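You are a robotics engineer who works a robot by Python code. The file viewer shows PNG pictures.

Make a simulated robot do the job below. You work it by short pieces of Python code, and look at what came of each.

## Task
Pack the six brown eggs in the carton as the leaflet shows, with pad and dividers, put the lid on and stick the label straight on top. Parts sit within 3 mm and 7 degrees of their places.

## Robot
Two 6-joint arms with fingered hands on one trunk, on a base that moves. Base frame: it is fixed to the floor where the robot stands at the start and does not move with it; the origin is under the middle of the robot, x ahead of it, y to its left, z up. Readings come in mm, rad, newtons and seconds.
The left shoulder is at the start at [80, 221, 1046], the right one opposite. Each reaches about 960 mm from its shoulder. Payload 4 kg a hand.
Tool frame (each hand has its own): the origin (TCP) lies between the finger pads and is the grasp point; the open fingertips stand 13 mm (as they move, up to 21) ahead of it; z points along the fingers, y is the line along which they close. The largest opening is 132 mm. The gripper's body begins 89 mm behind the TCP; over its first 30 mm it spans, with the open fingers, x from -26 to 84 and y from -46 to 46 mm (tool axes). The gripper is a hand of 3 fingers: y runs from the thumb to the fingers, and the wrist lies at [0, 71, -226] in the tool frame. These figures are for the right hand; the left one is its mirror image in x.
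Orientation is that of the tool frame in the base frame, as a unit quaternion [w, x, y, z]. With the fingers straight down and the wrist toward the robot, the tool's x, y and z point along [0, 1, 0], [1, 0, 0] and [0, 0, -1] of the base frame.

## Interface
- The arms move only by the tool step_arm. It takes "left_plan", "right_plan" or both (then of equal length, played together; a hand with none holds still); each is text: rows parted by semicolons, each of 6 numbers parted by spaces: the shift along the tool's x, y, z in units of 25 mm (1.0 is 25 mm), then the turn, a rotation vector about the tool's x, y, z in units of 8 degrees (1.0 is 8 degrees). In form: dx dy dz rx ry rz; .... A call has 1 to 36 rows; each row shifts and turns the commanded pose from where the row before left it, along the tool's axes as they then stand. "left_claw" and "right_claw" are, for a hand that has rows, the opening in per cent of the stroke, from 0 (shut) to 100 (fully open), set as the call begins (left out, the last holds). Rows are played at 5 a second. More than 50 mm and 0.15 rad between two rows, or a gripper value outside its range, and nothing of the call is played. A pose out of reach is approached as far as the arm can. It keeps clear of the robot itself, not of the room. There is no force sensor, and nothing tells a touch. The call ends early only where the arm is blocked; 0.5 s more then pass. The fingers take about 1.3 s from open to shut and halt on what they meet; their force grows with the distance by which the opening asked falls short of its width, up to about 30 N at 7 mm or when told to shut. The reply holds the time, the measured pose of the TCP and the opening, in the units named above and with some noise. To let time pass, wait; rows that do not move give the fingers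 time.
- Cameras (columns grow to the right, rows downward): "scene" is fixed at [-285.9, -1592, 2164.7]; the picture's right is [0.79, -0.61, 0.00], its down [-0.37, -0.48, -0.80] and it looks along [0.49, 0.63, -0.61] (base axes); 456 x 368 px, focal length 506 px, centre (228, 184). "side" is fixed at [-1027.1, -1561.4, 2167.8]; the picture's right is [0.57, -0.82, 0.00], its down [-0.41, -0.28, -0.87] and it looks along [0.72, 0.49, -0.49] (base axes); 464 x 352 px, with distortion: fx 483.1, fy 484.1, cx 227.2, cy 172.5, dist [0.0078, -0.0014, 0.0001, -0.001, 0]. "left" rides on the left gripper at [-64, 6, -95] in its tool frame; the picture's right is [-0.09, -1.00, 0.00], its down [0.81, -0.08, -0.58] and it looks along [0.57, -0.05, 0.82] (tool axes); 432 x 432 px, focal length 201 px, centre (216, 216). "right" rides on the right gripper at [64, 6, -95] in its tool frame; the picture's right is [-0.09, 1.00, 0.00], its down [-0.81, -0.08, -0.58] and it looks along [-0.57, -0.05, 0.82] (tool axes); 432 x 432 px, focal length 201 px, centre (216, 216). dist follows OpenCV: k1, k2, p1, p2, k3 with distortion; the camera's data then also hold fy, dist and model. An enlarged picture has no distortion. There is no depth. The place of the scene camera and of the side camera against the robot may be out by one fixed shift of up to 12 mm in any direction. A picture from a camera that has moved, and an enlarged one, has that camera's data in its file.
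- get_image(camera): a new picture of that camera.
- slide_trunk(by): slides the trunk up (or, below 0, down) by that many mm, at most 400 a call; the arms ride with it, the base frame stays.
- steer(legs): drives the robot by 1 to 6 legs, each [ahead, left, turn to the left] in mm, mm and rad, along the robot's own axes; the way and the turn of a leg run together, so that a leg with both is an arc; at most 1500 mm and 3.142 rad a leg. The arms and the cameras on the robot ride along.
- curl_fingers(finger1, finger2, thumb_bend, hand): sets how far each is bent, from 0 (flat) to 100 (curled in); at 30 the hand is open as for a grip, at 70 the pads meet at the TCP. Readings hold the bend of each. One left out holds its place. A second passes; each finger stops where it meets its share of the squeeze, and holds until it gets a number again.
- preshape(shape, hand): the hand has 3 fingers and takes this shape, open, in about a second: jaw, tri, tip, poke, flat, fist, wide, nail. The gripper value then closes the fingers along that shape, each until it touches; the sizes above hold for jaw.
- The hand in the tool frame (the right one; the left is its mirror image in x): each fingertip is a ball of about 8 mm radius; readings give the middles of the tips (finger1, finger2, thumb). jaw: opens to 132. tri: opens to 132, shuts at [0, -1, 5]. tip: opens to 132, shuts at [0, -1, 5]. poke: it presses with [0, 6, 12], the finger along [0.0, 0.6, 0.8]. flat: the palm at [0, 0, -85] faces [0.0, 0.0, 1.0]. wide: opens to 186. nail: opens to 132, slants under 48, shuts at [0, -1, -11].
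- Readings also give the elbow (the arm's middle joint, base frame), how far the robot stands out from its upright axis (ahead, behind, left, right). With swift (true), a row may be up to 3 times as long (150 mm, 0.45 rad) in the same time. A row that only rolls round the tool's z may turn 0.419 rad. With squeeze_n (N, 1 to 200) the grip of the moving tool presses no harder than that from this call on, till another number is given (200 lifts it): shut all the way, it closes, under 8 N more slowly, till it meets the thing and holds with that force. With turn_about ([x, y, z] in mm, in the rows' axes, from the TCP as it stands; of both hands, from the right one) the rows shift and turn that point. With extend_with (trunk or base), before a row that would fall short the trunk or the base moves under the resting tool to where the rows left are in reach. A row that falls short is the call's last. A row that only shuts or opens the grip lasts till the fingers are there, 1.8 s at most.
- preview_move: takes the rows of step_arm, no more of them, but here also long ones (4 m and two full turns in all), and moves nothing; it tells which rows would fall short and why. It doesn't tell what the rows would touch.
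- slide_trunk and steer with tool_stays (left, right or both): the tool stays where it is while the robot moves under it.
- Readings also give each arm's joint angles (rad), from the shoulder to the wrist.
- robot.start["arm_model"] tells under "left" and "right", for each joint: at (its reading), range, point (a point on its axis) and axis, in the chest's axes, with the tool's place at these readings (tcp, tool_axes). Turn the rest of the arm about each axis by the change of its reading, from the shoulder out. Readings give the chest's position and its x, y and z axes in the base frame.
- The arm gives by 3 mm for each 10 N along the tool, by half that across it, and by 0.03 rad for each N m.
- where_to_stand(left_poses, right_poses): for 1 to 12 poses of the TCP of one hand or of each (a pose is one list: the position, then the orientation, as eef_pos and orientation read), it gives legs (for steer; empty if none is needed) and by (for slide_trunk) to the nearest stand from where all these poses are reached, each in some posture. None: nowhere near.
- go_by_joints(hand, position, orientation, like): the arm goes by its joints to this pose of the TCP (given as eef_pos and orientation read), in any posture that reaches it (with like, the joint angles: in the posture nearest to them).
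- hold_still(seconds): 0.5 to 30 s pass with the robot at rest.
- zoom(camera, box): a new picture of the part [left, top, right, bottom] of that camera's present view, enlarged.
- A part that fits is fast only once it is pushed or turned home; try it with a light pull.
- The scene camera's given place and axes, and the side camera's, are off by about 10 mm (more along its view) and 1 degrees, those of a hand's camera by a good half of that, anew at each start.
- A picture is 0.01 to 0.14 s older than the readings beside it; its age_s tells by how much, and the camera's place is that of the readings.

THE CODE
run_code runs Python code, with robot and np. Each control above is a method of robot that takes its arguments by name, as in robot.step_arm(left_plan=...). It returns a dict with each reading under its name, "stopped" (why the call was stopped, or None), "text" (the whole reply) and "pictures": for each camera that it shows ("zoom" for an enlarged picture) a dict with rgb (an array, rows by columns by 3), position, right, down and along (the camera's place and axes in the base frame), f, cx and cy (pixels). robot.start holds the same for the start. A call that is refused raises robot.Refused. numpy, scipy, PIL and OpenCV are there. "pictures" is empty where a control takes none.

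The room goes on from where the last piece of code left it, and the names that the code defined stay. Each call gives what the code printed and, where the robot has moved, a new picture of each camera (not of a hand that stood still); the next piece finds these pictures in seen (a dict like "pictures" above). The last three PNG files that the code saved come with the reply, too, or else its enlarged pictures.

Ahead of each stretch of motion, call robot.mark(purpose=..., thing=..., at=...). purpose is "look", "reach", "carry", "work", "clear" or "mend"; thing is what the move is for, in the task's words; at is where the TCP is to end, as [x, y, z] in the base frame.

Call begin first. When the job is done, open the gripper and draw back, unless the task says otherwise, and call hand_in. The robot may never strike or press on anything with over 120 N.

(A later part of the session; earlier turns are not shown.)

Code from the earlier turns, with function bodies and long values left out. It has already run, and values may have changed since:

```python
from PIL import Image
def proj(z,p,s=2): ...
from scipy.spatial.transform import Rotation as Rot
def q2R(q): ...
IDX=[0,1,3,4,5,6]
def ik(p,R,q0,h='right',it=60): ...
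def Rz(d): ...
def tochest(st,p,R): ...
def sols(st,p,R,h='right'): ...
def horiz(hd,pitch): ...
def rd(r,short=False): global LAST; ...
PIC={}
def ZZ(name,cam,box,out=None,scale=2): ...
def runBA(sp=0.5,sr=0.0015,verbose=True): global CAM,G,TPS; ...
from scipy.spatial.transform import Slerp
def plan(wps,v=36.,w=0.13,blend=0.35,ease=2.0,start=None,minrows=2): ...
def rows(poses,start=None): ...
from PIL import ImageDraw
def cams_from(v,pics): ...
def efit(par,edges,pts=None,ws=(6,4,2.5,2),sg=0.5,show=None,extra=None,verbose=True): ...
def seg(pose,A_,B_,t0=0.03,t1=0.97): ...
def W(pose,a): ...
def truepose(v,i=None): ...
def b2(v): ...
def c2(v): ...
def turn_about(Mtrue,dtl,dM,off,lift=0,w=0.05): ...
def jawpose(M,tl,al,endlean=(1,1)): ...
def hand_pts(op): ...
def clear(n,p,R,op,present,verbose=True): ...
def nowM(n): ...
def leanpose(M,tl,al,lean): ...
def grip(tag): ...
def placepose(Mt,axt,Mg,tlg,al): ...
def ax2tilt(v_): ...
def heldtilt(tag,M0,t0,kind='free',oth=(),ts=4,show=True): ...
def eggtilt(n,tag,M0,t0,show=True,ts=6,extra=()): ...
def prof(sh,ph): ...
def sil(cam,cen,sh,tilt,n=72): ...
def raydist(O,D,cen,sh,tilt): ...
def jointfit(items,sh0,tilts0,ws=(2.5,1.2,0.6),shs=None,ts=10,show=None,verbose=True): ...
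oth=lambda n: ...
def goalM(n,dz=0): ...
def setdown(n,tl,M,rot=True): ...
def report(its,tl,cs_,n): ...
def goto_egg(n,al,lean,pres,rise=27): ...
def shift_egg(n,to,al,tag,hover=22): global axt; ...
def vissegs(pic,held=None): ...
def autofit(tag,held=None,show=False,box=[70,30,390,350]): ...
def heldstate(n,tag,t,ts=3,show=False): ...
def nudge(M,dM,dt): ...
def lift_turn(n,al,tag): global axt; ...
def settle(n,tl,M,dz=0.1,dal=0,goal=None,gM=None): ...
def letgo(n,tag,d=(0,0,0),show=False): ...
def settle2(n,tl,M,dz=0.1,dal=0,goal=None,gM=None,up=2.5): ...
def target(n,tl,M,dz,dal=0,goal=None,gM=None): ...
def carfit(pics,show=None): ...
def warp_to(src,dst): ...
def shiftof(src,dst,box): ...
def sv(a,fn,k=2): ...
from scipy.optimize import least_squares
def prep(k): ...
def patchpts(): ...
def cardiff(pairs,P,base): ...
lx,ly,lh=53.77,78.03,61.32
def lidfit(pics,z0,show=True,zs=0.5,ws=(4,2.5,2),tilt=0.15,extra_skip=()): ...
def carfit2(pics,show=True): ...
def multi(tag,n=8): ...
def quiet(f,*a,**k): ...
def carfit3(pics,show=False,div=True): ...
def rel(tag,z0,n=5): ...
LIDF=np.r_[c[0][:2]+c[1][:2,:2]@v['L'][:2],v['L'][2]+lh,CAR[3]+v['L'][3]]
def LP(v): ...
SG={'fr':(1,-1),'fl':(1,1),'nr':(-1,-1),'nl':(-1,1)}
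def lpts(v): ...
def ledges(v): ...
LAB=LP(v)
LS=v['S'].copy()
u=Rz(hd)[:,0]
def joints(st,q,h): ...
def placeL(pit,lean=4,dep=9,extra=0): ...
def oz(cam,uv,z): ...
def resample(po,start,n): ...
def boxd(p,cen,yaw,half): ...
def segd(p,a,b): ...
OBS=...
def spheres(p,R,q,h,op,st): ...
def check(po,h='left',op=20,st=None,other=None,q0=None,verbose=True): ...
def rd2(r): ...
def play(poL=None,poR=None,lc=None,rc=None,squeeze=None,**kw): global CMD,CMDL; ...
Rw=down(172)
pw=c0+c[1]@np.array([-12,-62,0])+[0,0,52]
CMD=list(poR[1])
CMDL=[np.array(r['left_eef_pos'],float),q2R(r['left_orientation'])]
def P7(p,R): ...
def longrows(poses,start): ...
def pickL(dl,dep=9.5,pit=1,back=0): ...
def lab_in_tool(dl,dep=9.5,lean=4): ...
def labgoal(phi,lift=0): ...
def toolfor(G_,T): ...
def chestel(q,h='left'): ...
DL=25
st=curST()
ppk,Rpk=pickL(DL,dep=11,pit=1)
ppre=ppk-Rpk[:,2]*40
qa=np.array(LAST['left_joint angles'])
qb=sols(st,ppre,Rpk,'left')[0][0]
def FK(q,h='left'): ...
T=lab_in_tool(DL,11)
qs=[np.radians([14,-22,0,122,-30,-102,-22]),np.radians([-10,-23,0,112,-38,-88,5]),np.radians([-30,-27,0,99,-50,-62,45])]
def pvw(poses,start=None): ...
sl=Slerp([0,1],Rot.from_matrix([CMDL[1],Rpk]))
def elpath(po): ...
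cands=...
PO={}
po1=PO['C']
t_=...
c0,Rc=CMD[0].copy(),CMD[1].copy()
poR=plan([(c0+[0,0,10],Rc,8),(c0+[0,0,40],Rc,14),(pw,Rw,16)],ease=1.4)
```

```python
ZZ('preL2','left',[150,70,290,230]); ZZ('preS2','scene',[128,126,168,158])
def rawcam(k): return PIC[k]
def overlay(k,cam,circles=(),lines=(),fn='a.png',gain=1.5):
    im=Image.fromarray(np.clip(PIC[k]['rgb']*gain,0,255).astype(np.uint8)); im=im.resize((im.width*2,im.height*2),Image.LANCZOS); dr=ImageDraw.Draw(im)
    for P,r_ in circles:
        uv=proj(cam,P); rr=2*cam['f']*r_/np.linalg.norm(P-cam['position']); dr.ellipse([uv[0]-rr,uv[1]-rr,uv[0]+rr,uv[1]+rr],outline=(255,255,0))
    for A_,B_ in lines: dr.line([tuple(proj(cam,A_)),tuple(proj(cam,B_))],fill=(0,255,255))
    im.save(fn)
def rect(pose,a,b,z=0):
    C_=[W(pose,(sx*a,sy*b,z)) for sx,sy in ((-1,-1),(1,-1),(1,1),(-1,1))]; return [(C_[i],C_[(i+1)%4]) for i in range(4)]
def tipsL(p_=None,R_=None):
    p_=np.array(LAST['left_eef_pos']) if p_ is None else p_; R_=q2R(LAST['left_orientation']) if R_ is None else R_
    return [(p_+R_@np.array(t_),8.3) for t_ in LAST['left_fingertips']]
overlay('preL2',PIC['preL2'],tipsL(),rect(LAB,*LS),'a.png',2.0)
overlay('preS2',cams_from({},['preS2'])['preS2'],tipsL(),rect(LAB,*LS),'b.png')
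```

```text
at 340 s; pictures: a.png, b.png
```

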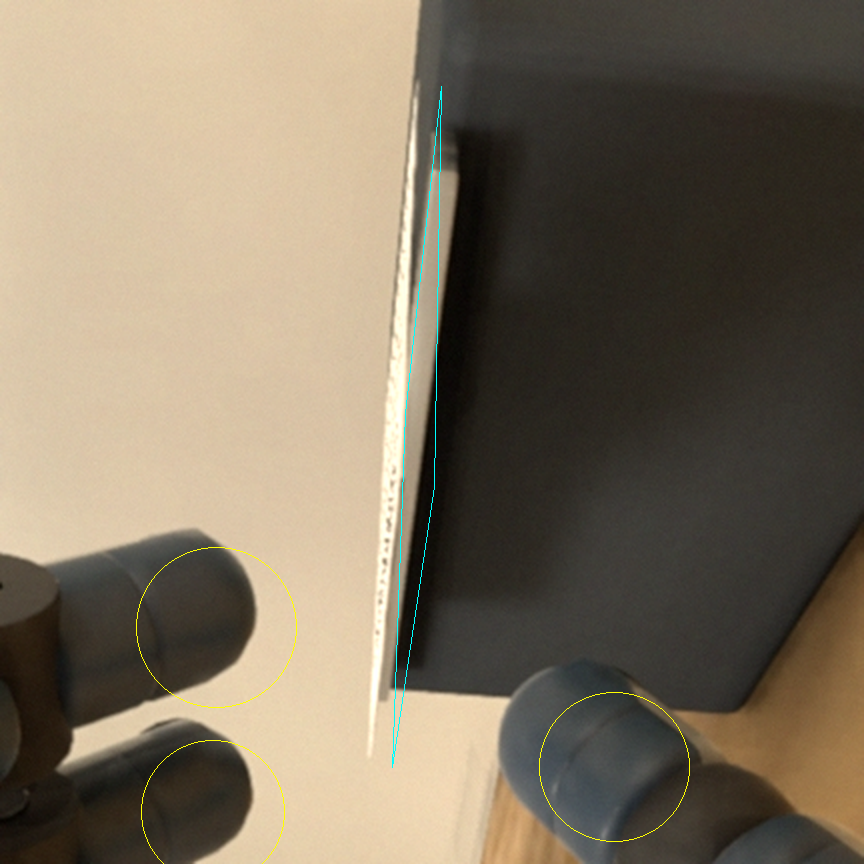

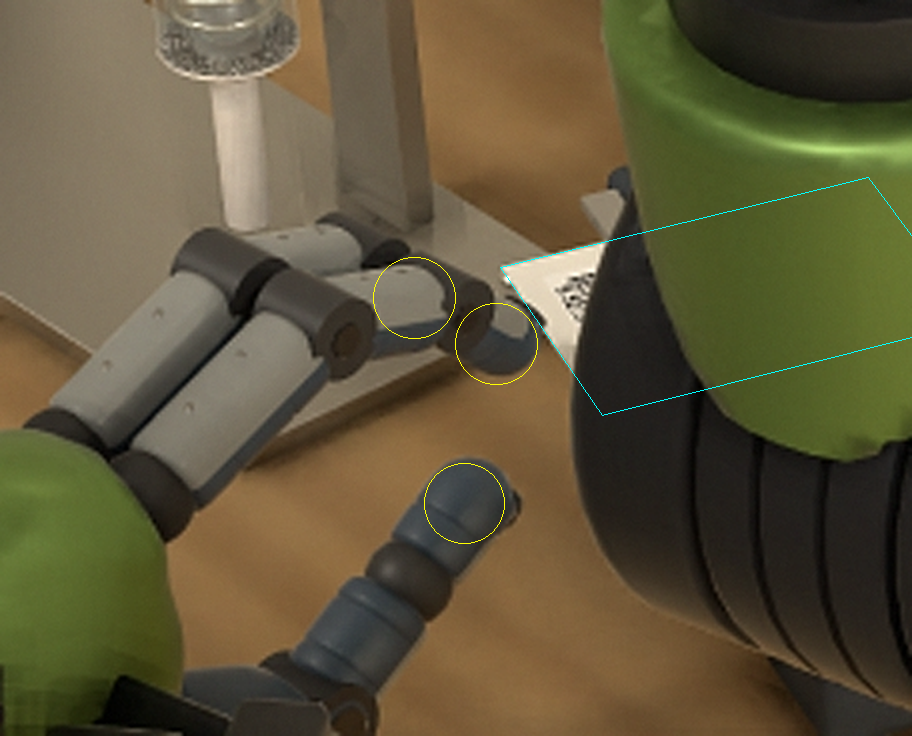

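```python
pg=ppk+[-0.3,0,-0.9]
r=play(plan([(pg,Rpk,12)],start=CMDL,ease=1.6))
r=play([tuple(CMDL)],lc=0,squeeze=20)
ZZ('pinL','left',[150,70,290,230]); ZZ('pinS','scene',[128,126,168,158])
overlay('pinL',PIC['pinL'],[],[],'a.png',2.0)
overlay('pinS',cams_from({},['pinS'])['pinS'],tipsL(),rect(LAB,*LS),'b.png')
ZZ('pinD','side',[132,143,182,181]); overlay('pinD',cams_from({},['pinD'])['pinD'],tipsL(),rect(LAB,*LS),'c.png')
```

```text
t 341.5 stopped None p [915.2, -173.6, 902.8] alpha 172.1 z [-0.002, -0.001, -1.0] w 109.5
  L p [683.4, 141.0, 873.7] err [-1.  -0.7 -1.6] [0.35, -0.04, -0.27] w 26.0 q [-34.0, -26.0, 0.0, 83.0, -61.0, -22.0, 76.0] tips [[-12.1, 20.5, 5.1], [11.6, 21.2, 5.5], [0.4, -22.6, 4.1]] chest [333.2, -112.1, 1520.3]
  R err [0.2 1.7 0.8] [-0.08, 0.09, 0.13]
t 343.2 stopped None p [915.5, -173.6, 902.6] alpha 172.1 z [-0.002, -0.001, -1.0] w 109.5
  L p [685.4, 140.5, 876.1] err [ 1.  -1.2  0.8] [0.23, -0.05, -0.16] w 0.0 q [-34.0, -25.0, 0.0, 83.0, -61.0, -23.0, 76.0] tips [[-12.1, 6.1, 5.0], [12.1, 5.1, 5.3], [0.1, -6.1, 3.0]] chest [333.7, -110.8, 1519.4]
  R err [0.5 1.7 0.6] [-0.08, 0.09, 0.13]
at 343 s; pictures: scene, left, side, a.png, b.png, c.png
```

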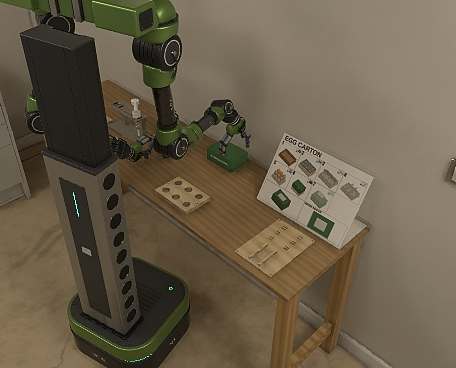

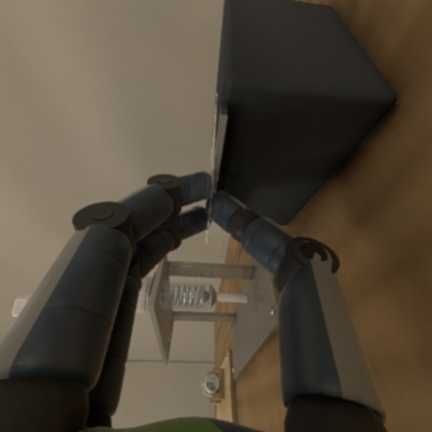

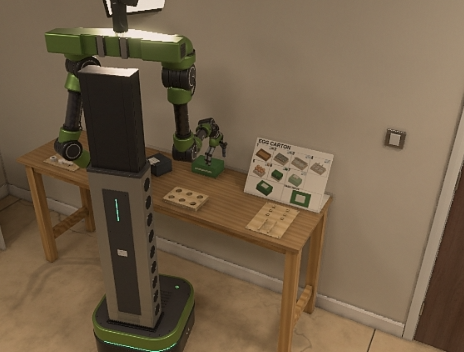

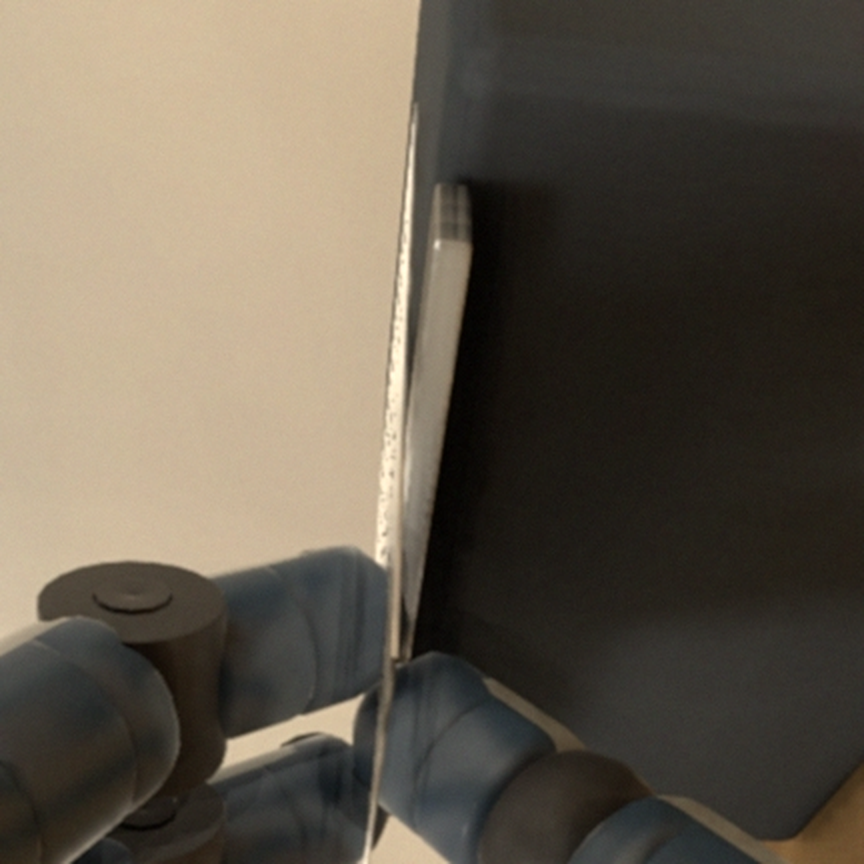

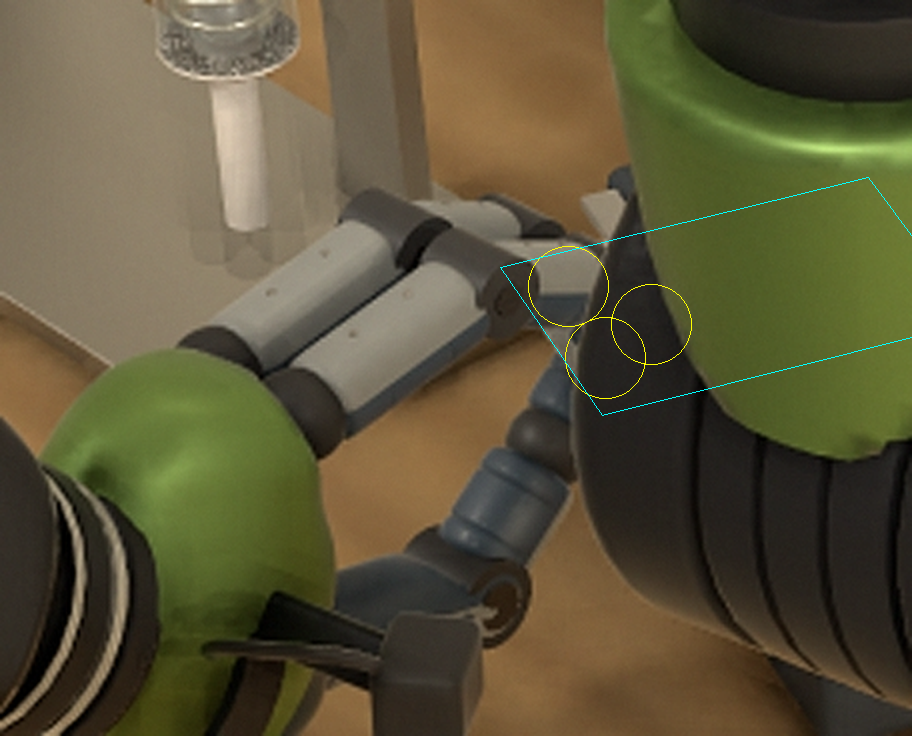

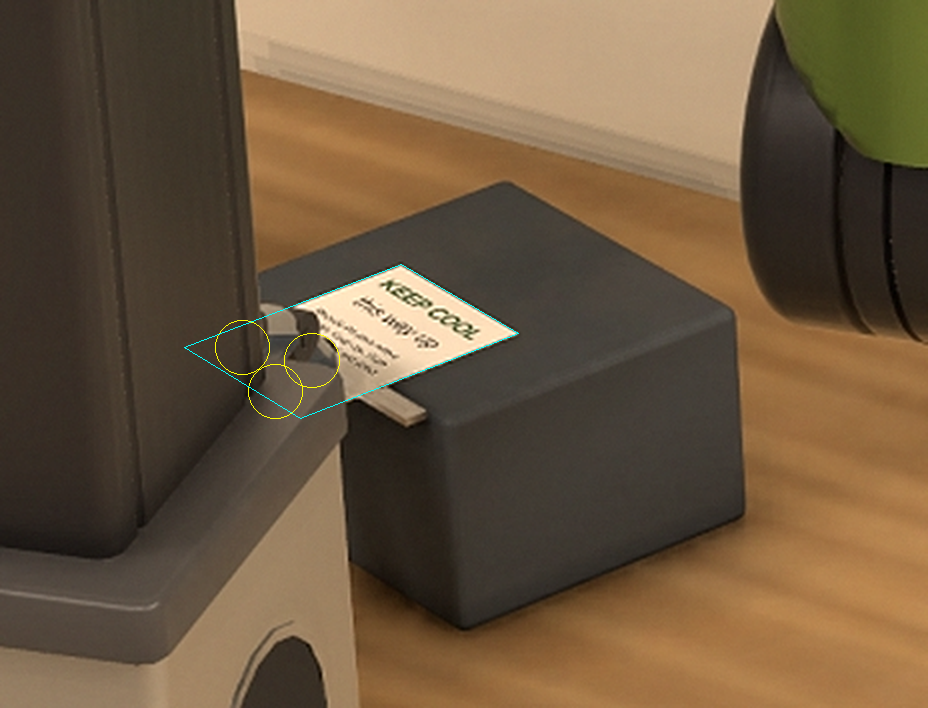

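```python
robot.mark(purpose='carry',thing='label',at=[round(float(x),1) for x in toolfor(labgoal(28),T)[0]])
c0=CMDL[0].copy()
r=play(plan([(c0-u*10+[0,0,3],Rpk,4),(c0-u*20+[0,0,18],Rpk,8)],start=CMDL,ease=1.4))
ZZ('pulL','left',[150,70,290,230]); ZZ('pulD','side',[132,143,182,181])
overlay('pulL',PIC['pulL'],[],[],'a.png',2.0)
overlay('pulD',cams_from({},['pulD'])['pulD'],tipsL(),rect((LAB[0]+CMDL[0]-c0,LAB[1]),*LS),'b.png')
```

```text
t 345.0 stopped None p [915.0, -173.6, 903.0] alpha 172.1 z [-0.002, -0.001, -1.0] w 109.5
  L p [663.9, 145.3, 892.1] err [-1.  -0.6 -1.2] [0.28, 0.01, -0.1] w 0.0 q [-35.0, -30.0, 0.0, 89.0, -58.0, -24.0, 73.0] tips [[-12.3, 5.4, 4.4], [12.1, 5.1, 5.3], [0.1, -6.1, 3.0]] chest [331.7, -112.3, 1520.1]
  R err [-0.   1.7  1. ] [-0.08, 0.09, 0.13]
at 345 s; pictures: scene, left, side, a.png, b.png
```

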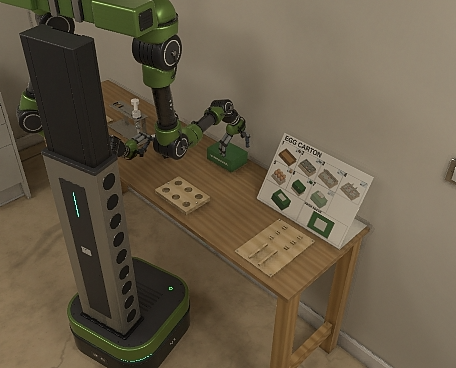

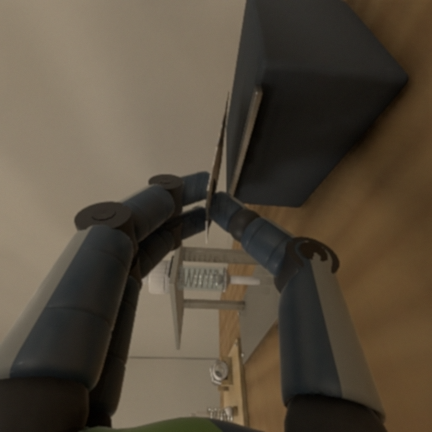

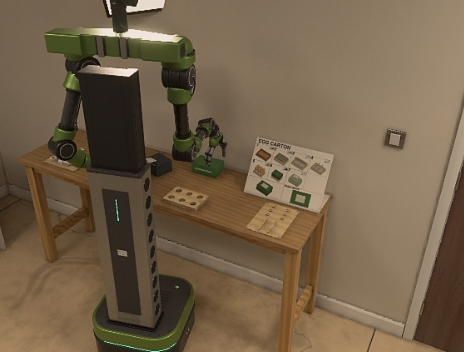

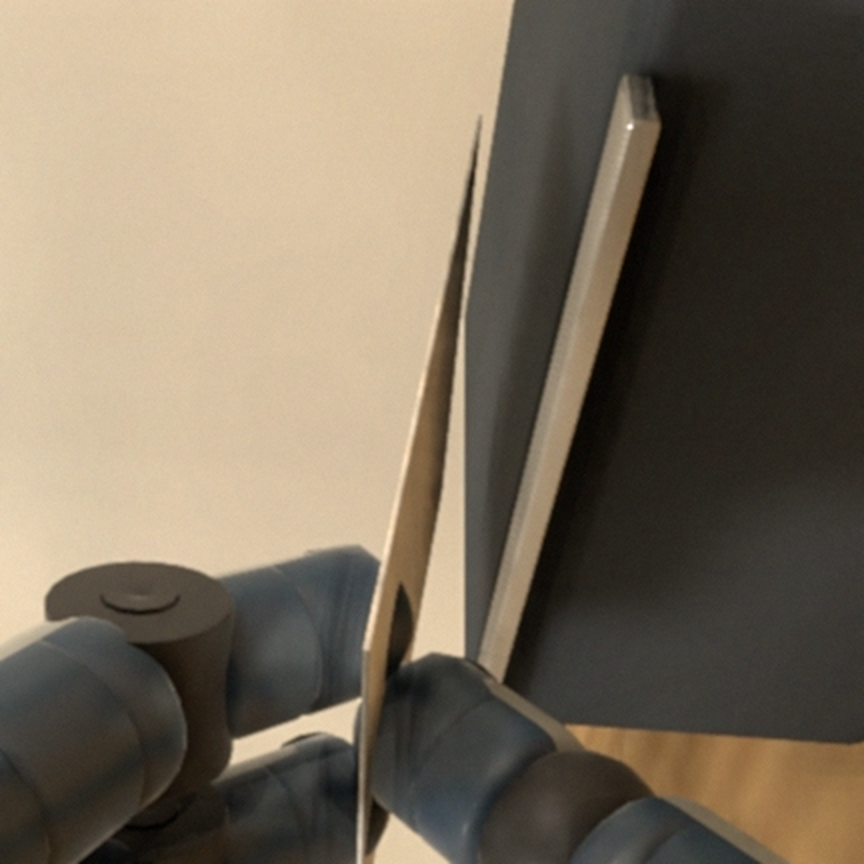

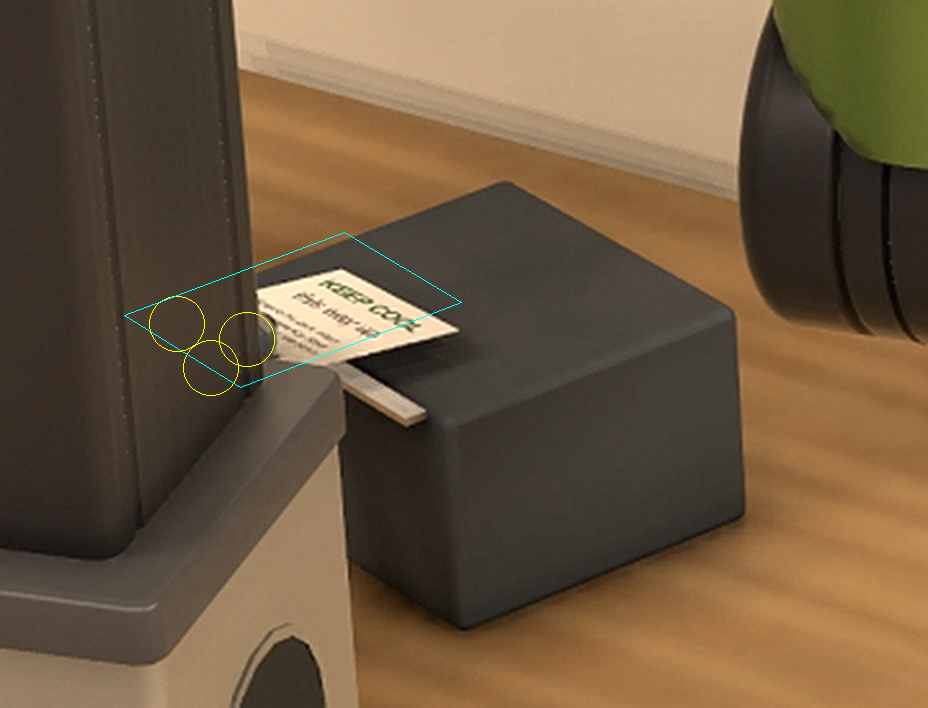

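```python
K=cams_from({},['pulD'])['pulD']; pL,RL=np.array(LAST['left_eef_pos'])+[0.5,0,0.5],q2R(LAST['left_orientation'])
pin=pL+RL@np.array([0,-0.5,4.5]); rel0=LAB[0]-(LAB[0]-u*29)
def lab_of(x): Q=Rot.from_rotvec(np.radians(x[:3])).as_matrix(); return pin+x[3:]+Q@rel0,Q@LAB[1]
def f(x):
    L=lab_of(x); return np.r_[proj(K,W(L,(40,30,0)))-[342,269],proj(K,W(L,(40,-30,0)))-[459,329],x[3:]*1.5,x[2]*1.0]
s=least_squares(f,np.zeros(6)); print(s.x,s.fun); L=lab_of(s.x); print([W(L,(40,sy*30,0)) for sy in (1,-1)])
T=(RL.T@(L[0]-pL),RL.T@L[1]); print(T, np.degrees(Rot.from_matrix(T[1]@lab_in_tool(DL,11,0)[1].T).as_rotvec()))
for phi in (28,31,34):
    g_=toolfor(labgoal(phi),T); s_=sols(st,*g_,'left'); print(phi,g_[0],g_[1][:,2].round(2).tolist()); check([g_],op=0,q0=s_[0][0])
qr=np.array(LAST['right_joint angles']); SR=spheres(CMD[0],CMD[1],qr,'right',110,st)
gh=toolfor(labgoal(31,20),T); c0=CMDL[0].copy(); sl=Slerp([0,1],Rot.from_matrix([Rpk,gh[1]]))
po2=plan([(c0+[0,-8,30],sl(0.03).as_matrix(),16),(np.array([725,70,955.]),sl(.25).as_matrix()),(np.array([815,-15,955.]),sl(.6).as_matrix()),(gh[0]+[-20,14,20],sl(.95).as_matrix(),26),(gh[0],gh[1],12)],start=CMDL)
check(po2,op=0,other=SR)
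for p_,R_ in po2:
    Lq=(p_+R_@T[0],R_@T[1]); pts=[W(Lq,(sx*40,sy*30,0)) for sx in (-1,0,1) for sy in (-1,0,1)]
    print(p_.round(),{k:round(min(OBS[k](x) for x in pts)) for k in ('disp','lid')},round(min(np.linalg.norm(x-P2)-r2 for x in pts for _,P2,r2 in SR)))
print(robot.preview_move(left_plan='; '.join(rows(po2,CMDL)))['text'][:200])
```

```text
[-1.3  7.3  0.4 -0.3  0.4  0. ] [ 0.  -0.   0.3  0.  -0.5  0.6  0.1  0.4]
[array([741.5, 162. , 882.5]), array([729.5, 103.2, 885.1])]
(array([-11.6,  -3.4,  30.5]), array([[-0.4,  0.9, -0. ],
       [-0.1, -0. ,  1. ],
       [ 0.9,  0.4,  0.1]])) [6.4 0.5 0.3]
28 [912.9 -88.9 899.2] [0.52, -0.79, -0.33]
left 1 rows; joint margin (51, 2, 0) q [-28.0, 19.0, 53.0, 25.0, -48.0, -69.0] {'table': (68, 'tm', 0), 'disp': (50, 'body', 0), 'bar': (122, 'w7', 0), 'shelf': (166, 'wrist', 0), 'pump': (118, 'fore', 0), 'lid': (4, 'tm', 0), 'wall': (64, 'f', 0)}
31 [913.2 -90.7 902.5] [0.52, -0.77, -0.37]
left 1 rows; joint margin (54, 2, 0) q [-29.0, 19.0, 56.0, 20.0, -50.0, -65.0] {'table': (74, 'tm', 0), 'disp': (59, 'body', 0), 'bar': (131, 'w7', 0), 'shelf': (179, 'wrist', 0), 'pump': (127, 'fore', 0), 'lid': (10, 'tm', 0), 'wall': (64, 'f', 0)}
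34 [913.5 -92.8 905.8] [0.52, -0.75, -0.41]
left 1 rows; joint margin (56, 2, 0) q [-30.0, 18.0, 58.0, 15.0, -52.0, -61.0] {'table': (80, 'tm', 0), 'disp': (68, 'body', 0), 'bar': (141, 'w7', 0), 'shelf': (194, 'wrist', 0), 'pump': (135, 'fore', 0), 'lid': (16, 'tm', 0), 'wall': (64, 'f', 0)}
left 17 rows; joint margin (34, 1, 2) q [-29.0, 17.0, 62.0, 19.0, -54.0, -63.0] {'table': (50, 'tm', 0), 'disp': (36, 't', 0), 'bar': (28, 't', 0), 'shelf': (85, 'f', 0), 'pump': (89, 'fm', 2), 'lid': (30, 'tm', 16), 'wall': (64, 'f', 16), 'other': (52, 'f', 'fm', 13)}
[665. 145. 897.] {'disp': 12, 'lid': 193} 276
[665. 142. 908.] {'disp': 23, 'lid': 192} 271
[671. 132. 922.] {'disp': 36, 'lid': 184} 256
[687. 113. 935.] {'disp': 48, 'lid': 163} 229
[709.  88. 946.] {'disp': 58, 'lid': 138} 194
[732.  64. 953.] {'disp': 63, 'lid': 115} 160
[757.  40. 955.] {'disp': 73, 'lid': 93} 128
[782.  17. 955.] {'disp': 85, 'lid': 73} 97
[806.  -6. 955.] {'disp': 95, 'lid': 66} 70
[828. -25. 953.] {'disp': 112, 'lid': 61} 49
[848. -41. 950.] {'disp': 127, 'lid': 55} 33
[868. -57. 947.] {'disp': 143, 'lid': 48} 21
[886. -71. 943.] {'disp': 156, 'lid': 43} 19
[898. -80. 937.] {'disp': 165, 'lid': 36} 21
[906. -86. 930.] {'disp': 169, 'lid': 28} 26
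[911. -89. 924.] {'disp': 173, 'lid': 23} 31
[913. -91. 923.] {'disp': 174, 'lid': 21} 33
every row is in reach
left fingertips at the last pose, as now bent (base frame): [[904.0, -104.0, 922.0], [924.0, -92.0, 927.0], [913.0, -92.0, 915.0]]
at 345 s; pictures: scene, side
```

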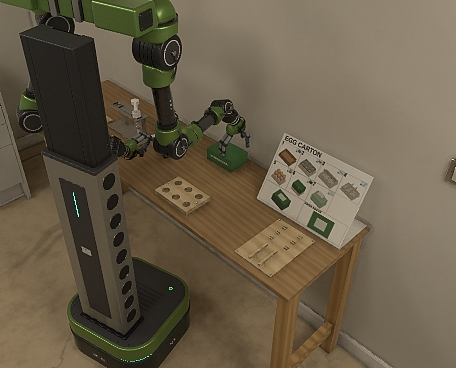

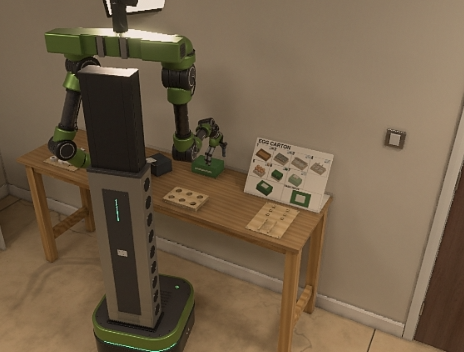

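```python
po2=plan([(c0+[0,-8,30],sl(0.03).as_matrix(),16),(np.array([730,78,955.]),sl(.27).as_matrix()),(np.array([828,5,953.]),sl(.66).as_matrix()),(gh[0]+[-12,24,16],sl(.97).as_matrix(),26),(gh[0],gh[1],12)],start=CMDL)
check(po2,op=0,other=SR)
print(min(min(np.linalg.norm(W((p_+R_@T[0],R_@T[1]),(sx*40,sy*30,0))-P2)-r2 for sx in (0,1) for sy in (-1,0,1) for _,P2,r2 in SR) for p_,R_ in po2))
assert robot.preview_move(left_plan='; '.join(rows(po2,CMDL)))['text'].startswith('every row')
r=play(po2)
ZZ('hovR','right',[100,100,340,340],out='a.png'); ZZ('hovS','scene',[196,116,262,176],out='b.png'); ZZ('hovD','side',[176,128,242,184],out='c.png')
```

```text
left 18 rows; joint margin (34, 1, 2) q [-29.0, 17.0, 62.0, 19.0, -54.0, -63.0] {'table': (50, 'tm', 0), 'disp': (36, 'tm', 5), 'bar': (28, 't', 0), 'shelf': (85, 'f', 0), 'pump': (77, 'wrist', 9), 'lid': (30, 'tm', 17), 'wall': (64, 'f', 17), 'other': (53, 'fd', 'fm', 17)}
28.066398041851688
t 349.7 stopped None p [915.0, -174.9, 901.4] alpha 172.1 z [-0.001, 0.002, -1.0] w 109.5
  L p [912.5, -91.4, 921.8] err [-0.7 -0.7 -0.7] [-0.11, -0.03, -0.05] w 0.0 q [-30.0, 16.0, 0.0, 63.0, 18.0, -54.0, -63.0] tips [[-12.3, 5.4, 4.4], [12.1, 5.1, 5.3], [0.1, -6.1, 3.0]] chest [333.8, -111.5, 1520.7]
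  R err [-0.   0.4 -0.6] [0.09, 0.08, 0.13]
at 350 s; pictures: scene, left, side, a.png, b.png, c.png
```

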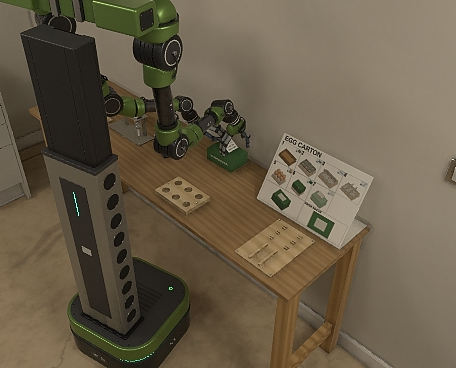

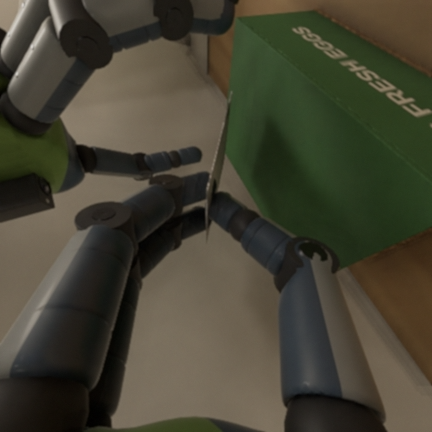

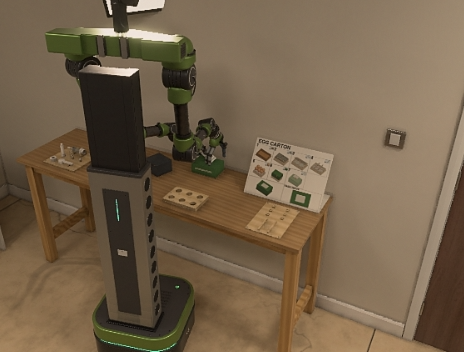

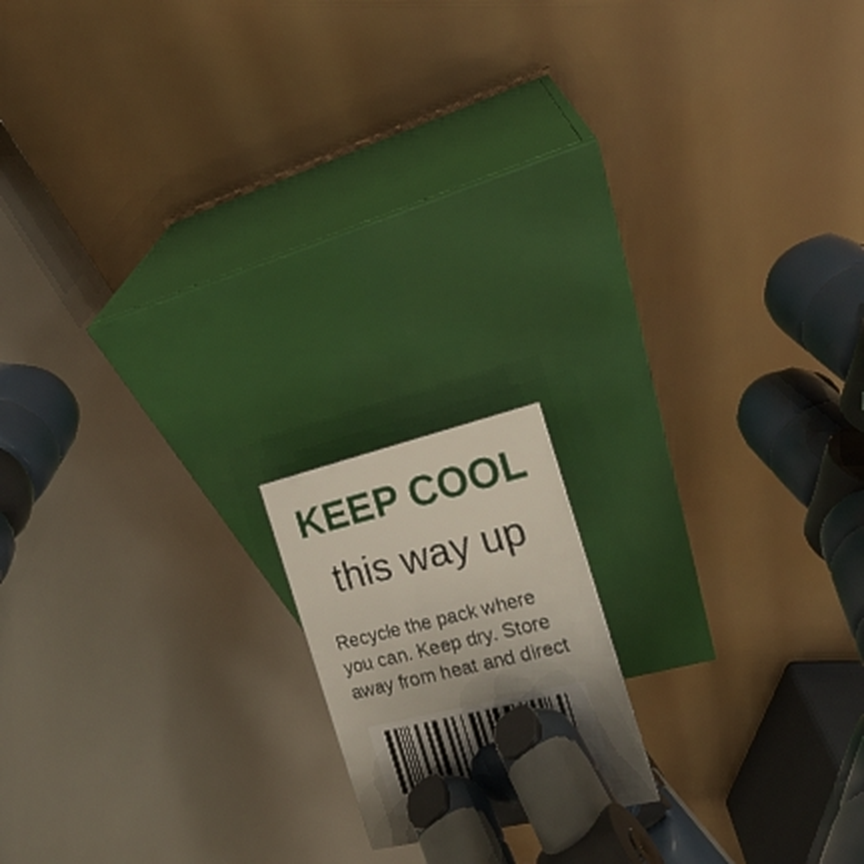

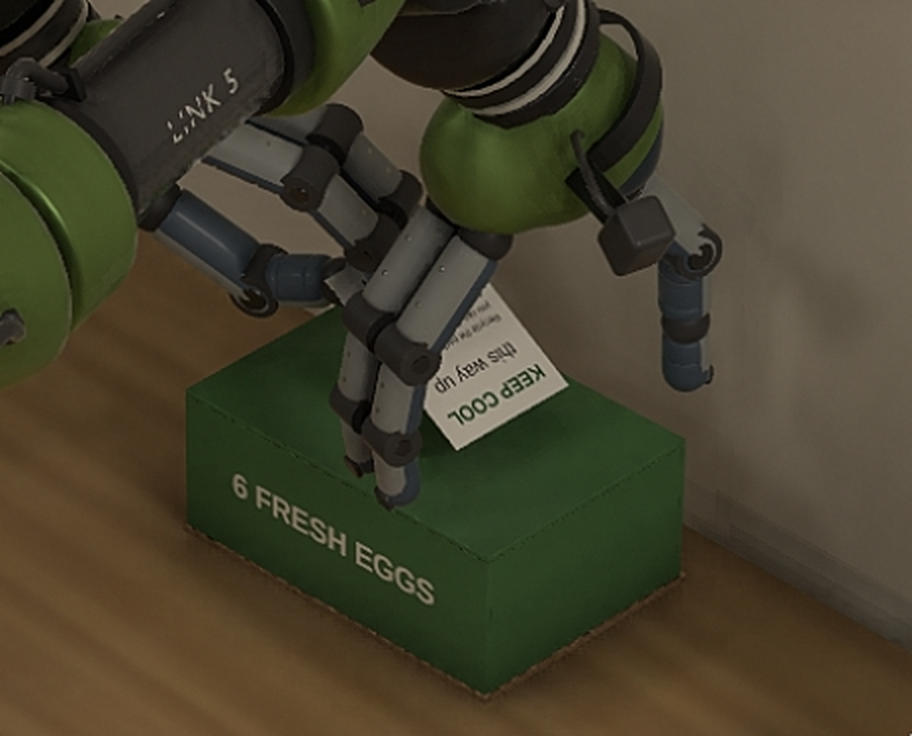

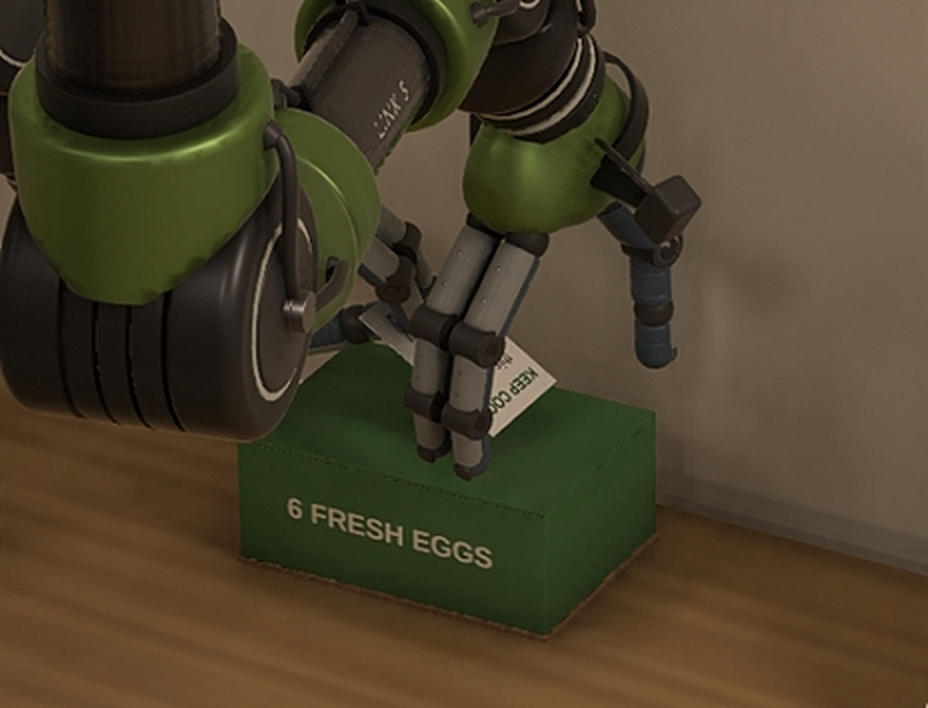

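```python
LIDP=(LIDF[:3].copy(),Rz(LIDF[3]))   # x toward wall, y to the left
LA,LB=40.1,30.05
def labfit(kR,G0,kS=None,kD=None,cor=None,show=True,lidedges=None,labedges=None,sig=[5,5,5,4,4,4],ws=(5,3,2),corS=None,corD=None,S=0.1):
    i=PIC[kR]['state']
    def L(v): d=v['L']; return G0[0]+LIDP[1]@d[:3],LIDP[1]@Rot.from_rotvec(np.radians(d[3:])).as_matrix()@LIDP[1].T@G0[1]
    def edges(v):
        Lq=L(v); a,b=v['S']; E=[]
        LE={'near':((-lx,-ly,0),(-lx,ly,0)),'far':((lx,-ly,0),(lx,ly,0)),'right':((-lx,-ly,0),(lx,-ly,0)),'left':((-lx,ly,0),(lx,ly,0)),'vn':((-lx,-ly,0),(-lx,-ly,-lh)),'vf':((lx,-ly,0),(lx,-ly,-lh)),'rb':((-lx,-ly,-lh),(lx,-ly,-lh))}
        for n,t0,t1 in (lidedges or [('near',.02,.98),('far',.02,.45),('left',.02,.2),('vn',.1,.9),('vf',.1,.9),('rb',.05,.95)]): E.append((kR,)+seg(LIDP,*LE[n],t0,t1))
        AE={'F':((a,-b,0),(a,b,0)),'R':((a,-b,0),(-a,-b,0)),'Lf':((a,b,0),(-a,b,0)),'N':((-a,-b,0),(-a,b,0))}
        for k,n,t0,t1 in labedges: E.append(({'R':kR,'S':kS,'D':kD}[k],)+seg(Lq,*AE[n],t0,t1))
        return E
    def pts(v):
        Lq=L(v); a,b=v['S']; o=[]
        for k,D in ((kR,cor),(kS,corS),(kD,corD)):
            for n,uv in (D or {}).items():
                o.append((k,W(LIDP,{'A':(-lx,-ly,0),'B':(lx,-ly,0),'C':(-lx,ly,0),'D':(lx,ly,0)}[n]) if n in 'ABCD' else W(Lq,(SG[n][0]*a,SG[n][1]*b,0)),np.array(uv,float),2.5))
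        return o
    v=efit({'L':(np.zeros(6),sig),'S':(np.array([LA,LB]),S),'st%d'%i:(np.zeros(6),[.25,.25,.25,1.5,1.5,1.5])},edges,pts if (cor or corS or corD) else None,ws=ws,show=[k for k in (kR,kS,kD) if k] if show else None)
    Lq=L(v); C_={n:LIDP[1].T@(W(Lq,(s[0]*LA,s[1]*LB,0))-LIDP[0]) for n,s in SG.items()}
    print({n:x.round(2).tolist() for n,x in C_.items()}); x=LIDP[1].T@Lq[1]
    print('tilt %.1f'%np.degrees(np.arcsin(-x[2,0])),'far edge mid',((C_['fr']+C_['fl'])/2).round(2).tolist(),'edge yaw %.2f'%np.degrees(np.arctan2(x[1,1],x[0,1])),'edge roll %.2f'%np.degrees(np.arcsin(x[2,1])))
    TPS[i]=truepose(v,i); print('right true-cmd',TPS[i][0]-CMD[0]); return Lq
G0=(CMDL[0]+CMDL[1]@T[0],CMDL[1]@T[1])
Lq=labfit('hovR',G0,'hovS','hovD',cor={'fl':(259,486),'fr':(540,402),'nr':(660,800),'nl':(373,850),'A':(597,141),'B':(86,328),'C':(715,659)},corS={'fr':(457,450),'fl':(569,384)},corD={'fl':(557,381)},
  labedges=[('R','F',.03,.97),('R','R',.02,.8),('R','Lf',.02,.8),('S','F',.05,.95),('S','R',.03,.3),('S','Lf',.03,.6),('D','F',.15,.95),('D','Lf',.03,.35)])
```

```text
L [-0.37, -0.65, -2.01, 1.34, -0.12, -0.19] +- [0.2, 0.25, 0.23, 0.42, 0.32, 0.26]
  S [40.1, 30.06] +- [0.09, 0.08]
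  st173 [0.02, -0.06, -0.05, -0.69, 1.08, -1.25] +- [0.11, 0.15, 0.08, 0.17, 0.14, 0.16]
  edges [-0.06, -0.03, -0.12, -0.15, 0.06, 0.13, -0.0, -0.01, -0.05, 0.06, -0.08, 0.11, 0.01, -0.12]
{'fr': [-30.48, -40.15, 17.87], 'fl': [29.62, -40.34, 18.0], 'nr': [-30.35, 27.61, 60.78], 'nl': [29.75, 27.42, 60.9]}
tilt 32.3 far edge mid [-0.43, -40.24, 17.93] edge yaw -0.19 edge roll 0.12
right true-cmd [-0.3  0.6 -1. ]
at 350 s; pictures: a.png, b.png, c.png
```

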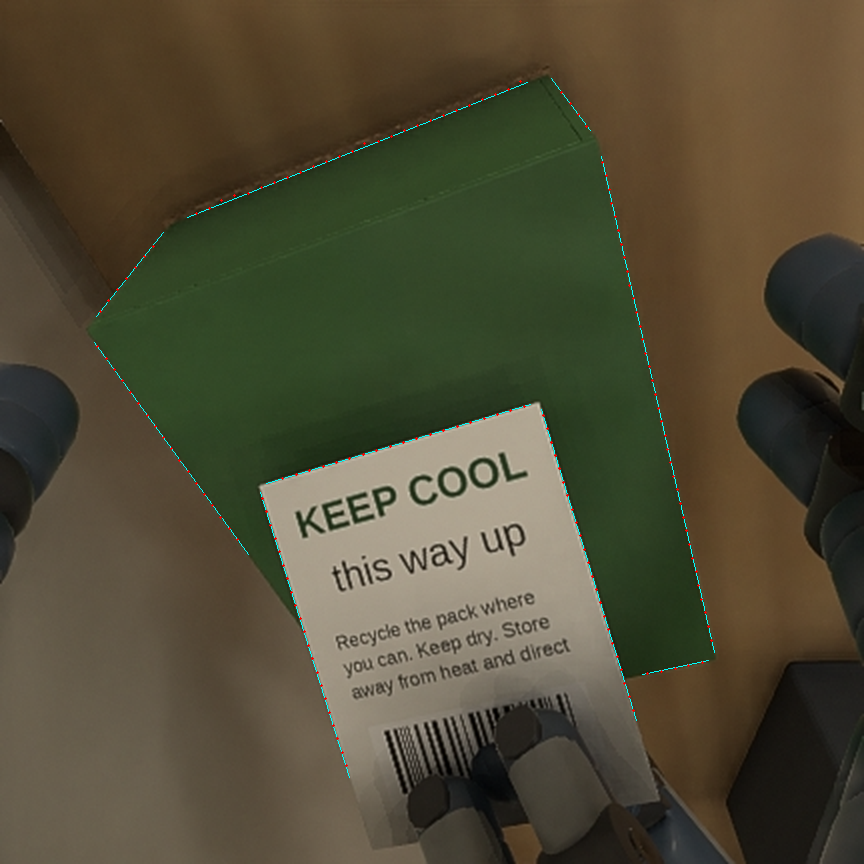

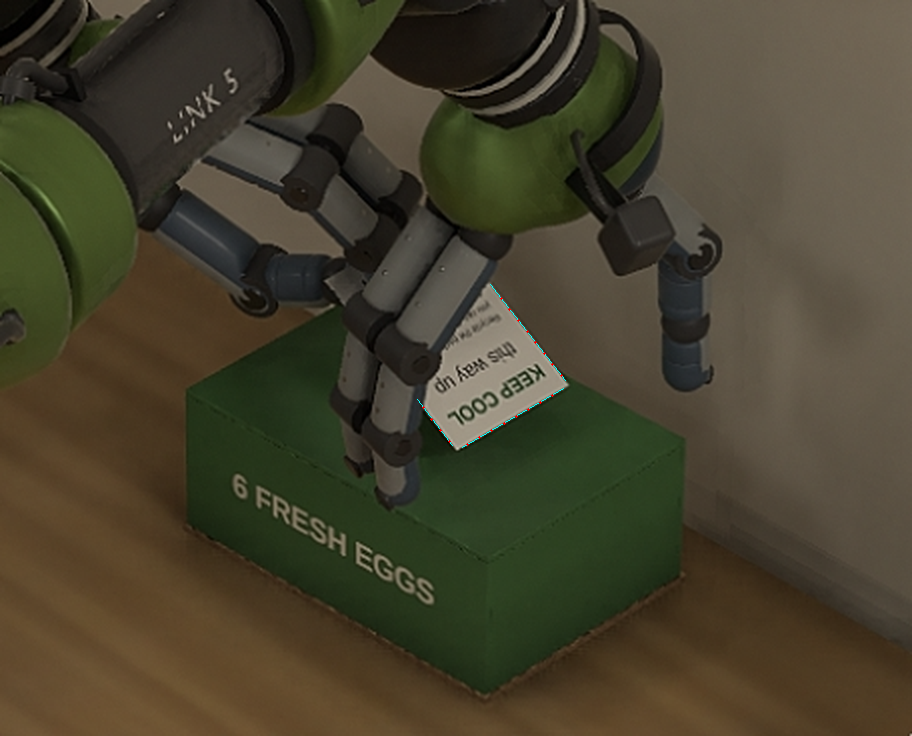

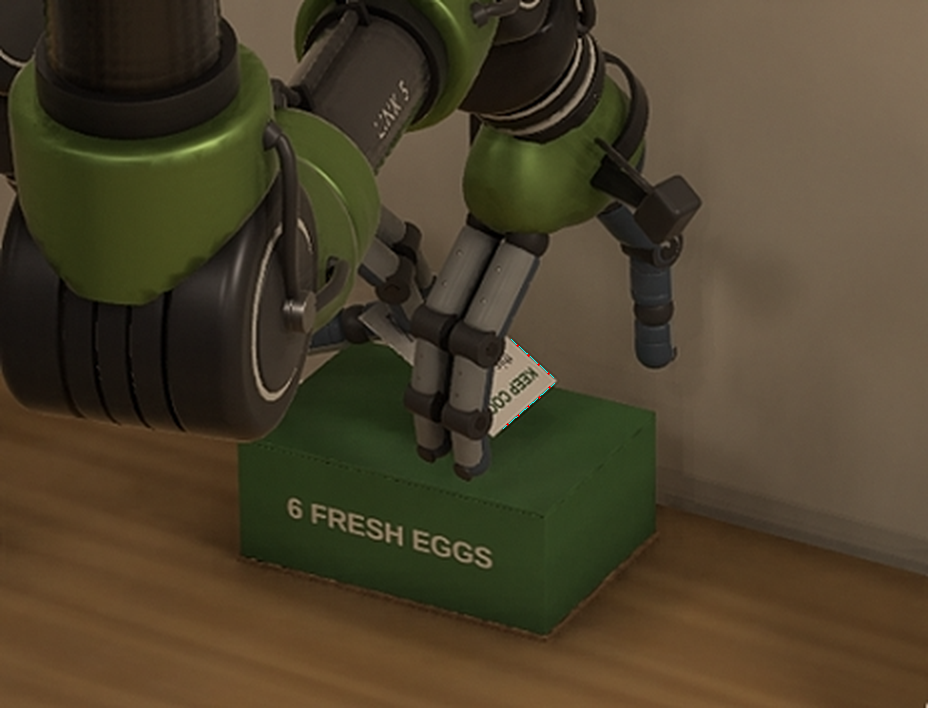

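```python
T=(CMDL[1].T@(Lq[0]-CMDL[0]),CMDL[1].T@Lq[1])
pe=CMDL[0]+LIDP[1]@np.array([0.4,0.25,-17.2])
robot.mark(purpose='carry',thing='label',at=[round(float(x),1) for x in pe])
r=play(plan([(pe+[0,0,5],CMDL[1],7),(pe,CMDL[1],3)],start=CMDL,ease=1.4))
ZZ('tdR','right',[100,100,340,340]); ZZ('tdS','scene',[196,116,262,176]); ZZ('tdD','side',[176,128,242,184])
G0=(CMDL[0]+CMDL[1]@T[0],CMDL[1]@T[1])
LEdg=[('R','F',.03,.97),('R','R',.02,.8),('R','Lf',.02,.8),('S','F',.05,.95),('S','R',.03,.3),('S','Lf',.03,.6),('D','F',.25,.95),('D','Lf',.03,.35)]
Lq=labfit('tdR',G0,'tdS','tdD',labedges=LEdg,sig=[2,2,2,2,2,2],ws=(8,5,3,2),lidedges=[('near',.02,.98),('far',.02,.7),('left',.02,.12),('vn',.1,.9),('vf',.1,.9),('rb',.05,.95)])
```

```text
t 351.0 stopped None p [914.9, -174.9, 901.4] alpha 172.1 z [-0.001, 0.002, -1.0] w 109.5
  L p [911.4, -91.8, 903.3] err [-2.2 -1.4 -2. ] [-0.11, -0.03, -0.05] w 0.0 q [-30.0, 17.0, 0.0, 58.0, 19.0, -51.0, -64.0] tips [[-12.3, 5.4, 4.4], [12.1, 5.1, 5.3], [0.1, -6.1, 3.0]] chest [333.8, -111.5, 1520.7]
  R err [-0.1  0.4 -0.6] [0.09, 0.08, 0.13]
  L [-1.05, -0.17, 0.27, 0.34, -0.11, -0.09] +- [0.18, 0.26, 0.33, 0.64, 0.36, 0.28]
  S [40.1, 30.11] +- [0.1, 0.09]
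  st174 [0.0, -0.04, -0.06, -0.68, 1.15, -1.16] +- [0.13, 0.16, 0.08, 0.18, 0.17, 0.19]
  edges [0.01, -0.04, -0.16, -0.12, 0.07, 0.11, 0.0, -0.05, 0.09, -0.02, -0.04, -0.05, 0.06, -0.02]
{'fr': [-31.14, -39.89, 0.68], 'fl': [28.96, -40.18, 0.92], 'nr': [-30.99, 27.61, 43.99], 'nl': [29.11, 27.32, 44.23]}
tilt 32.7 far edge mid [-1.09, -40.03, 0.8] edge yaw -0.27 edge roll 0.22
right true-cmd [-0.4  0.6 -0.9]
at 351 s; pictures: scene, left, side, a.png, b.png, c.png
```

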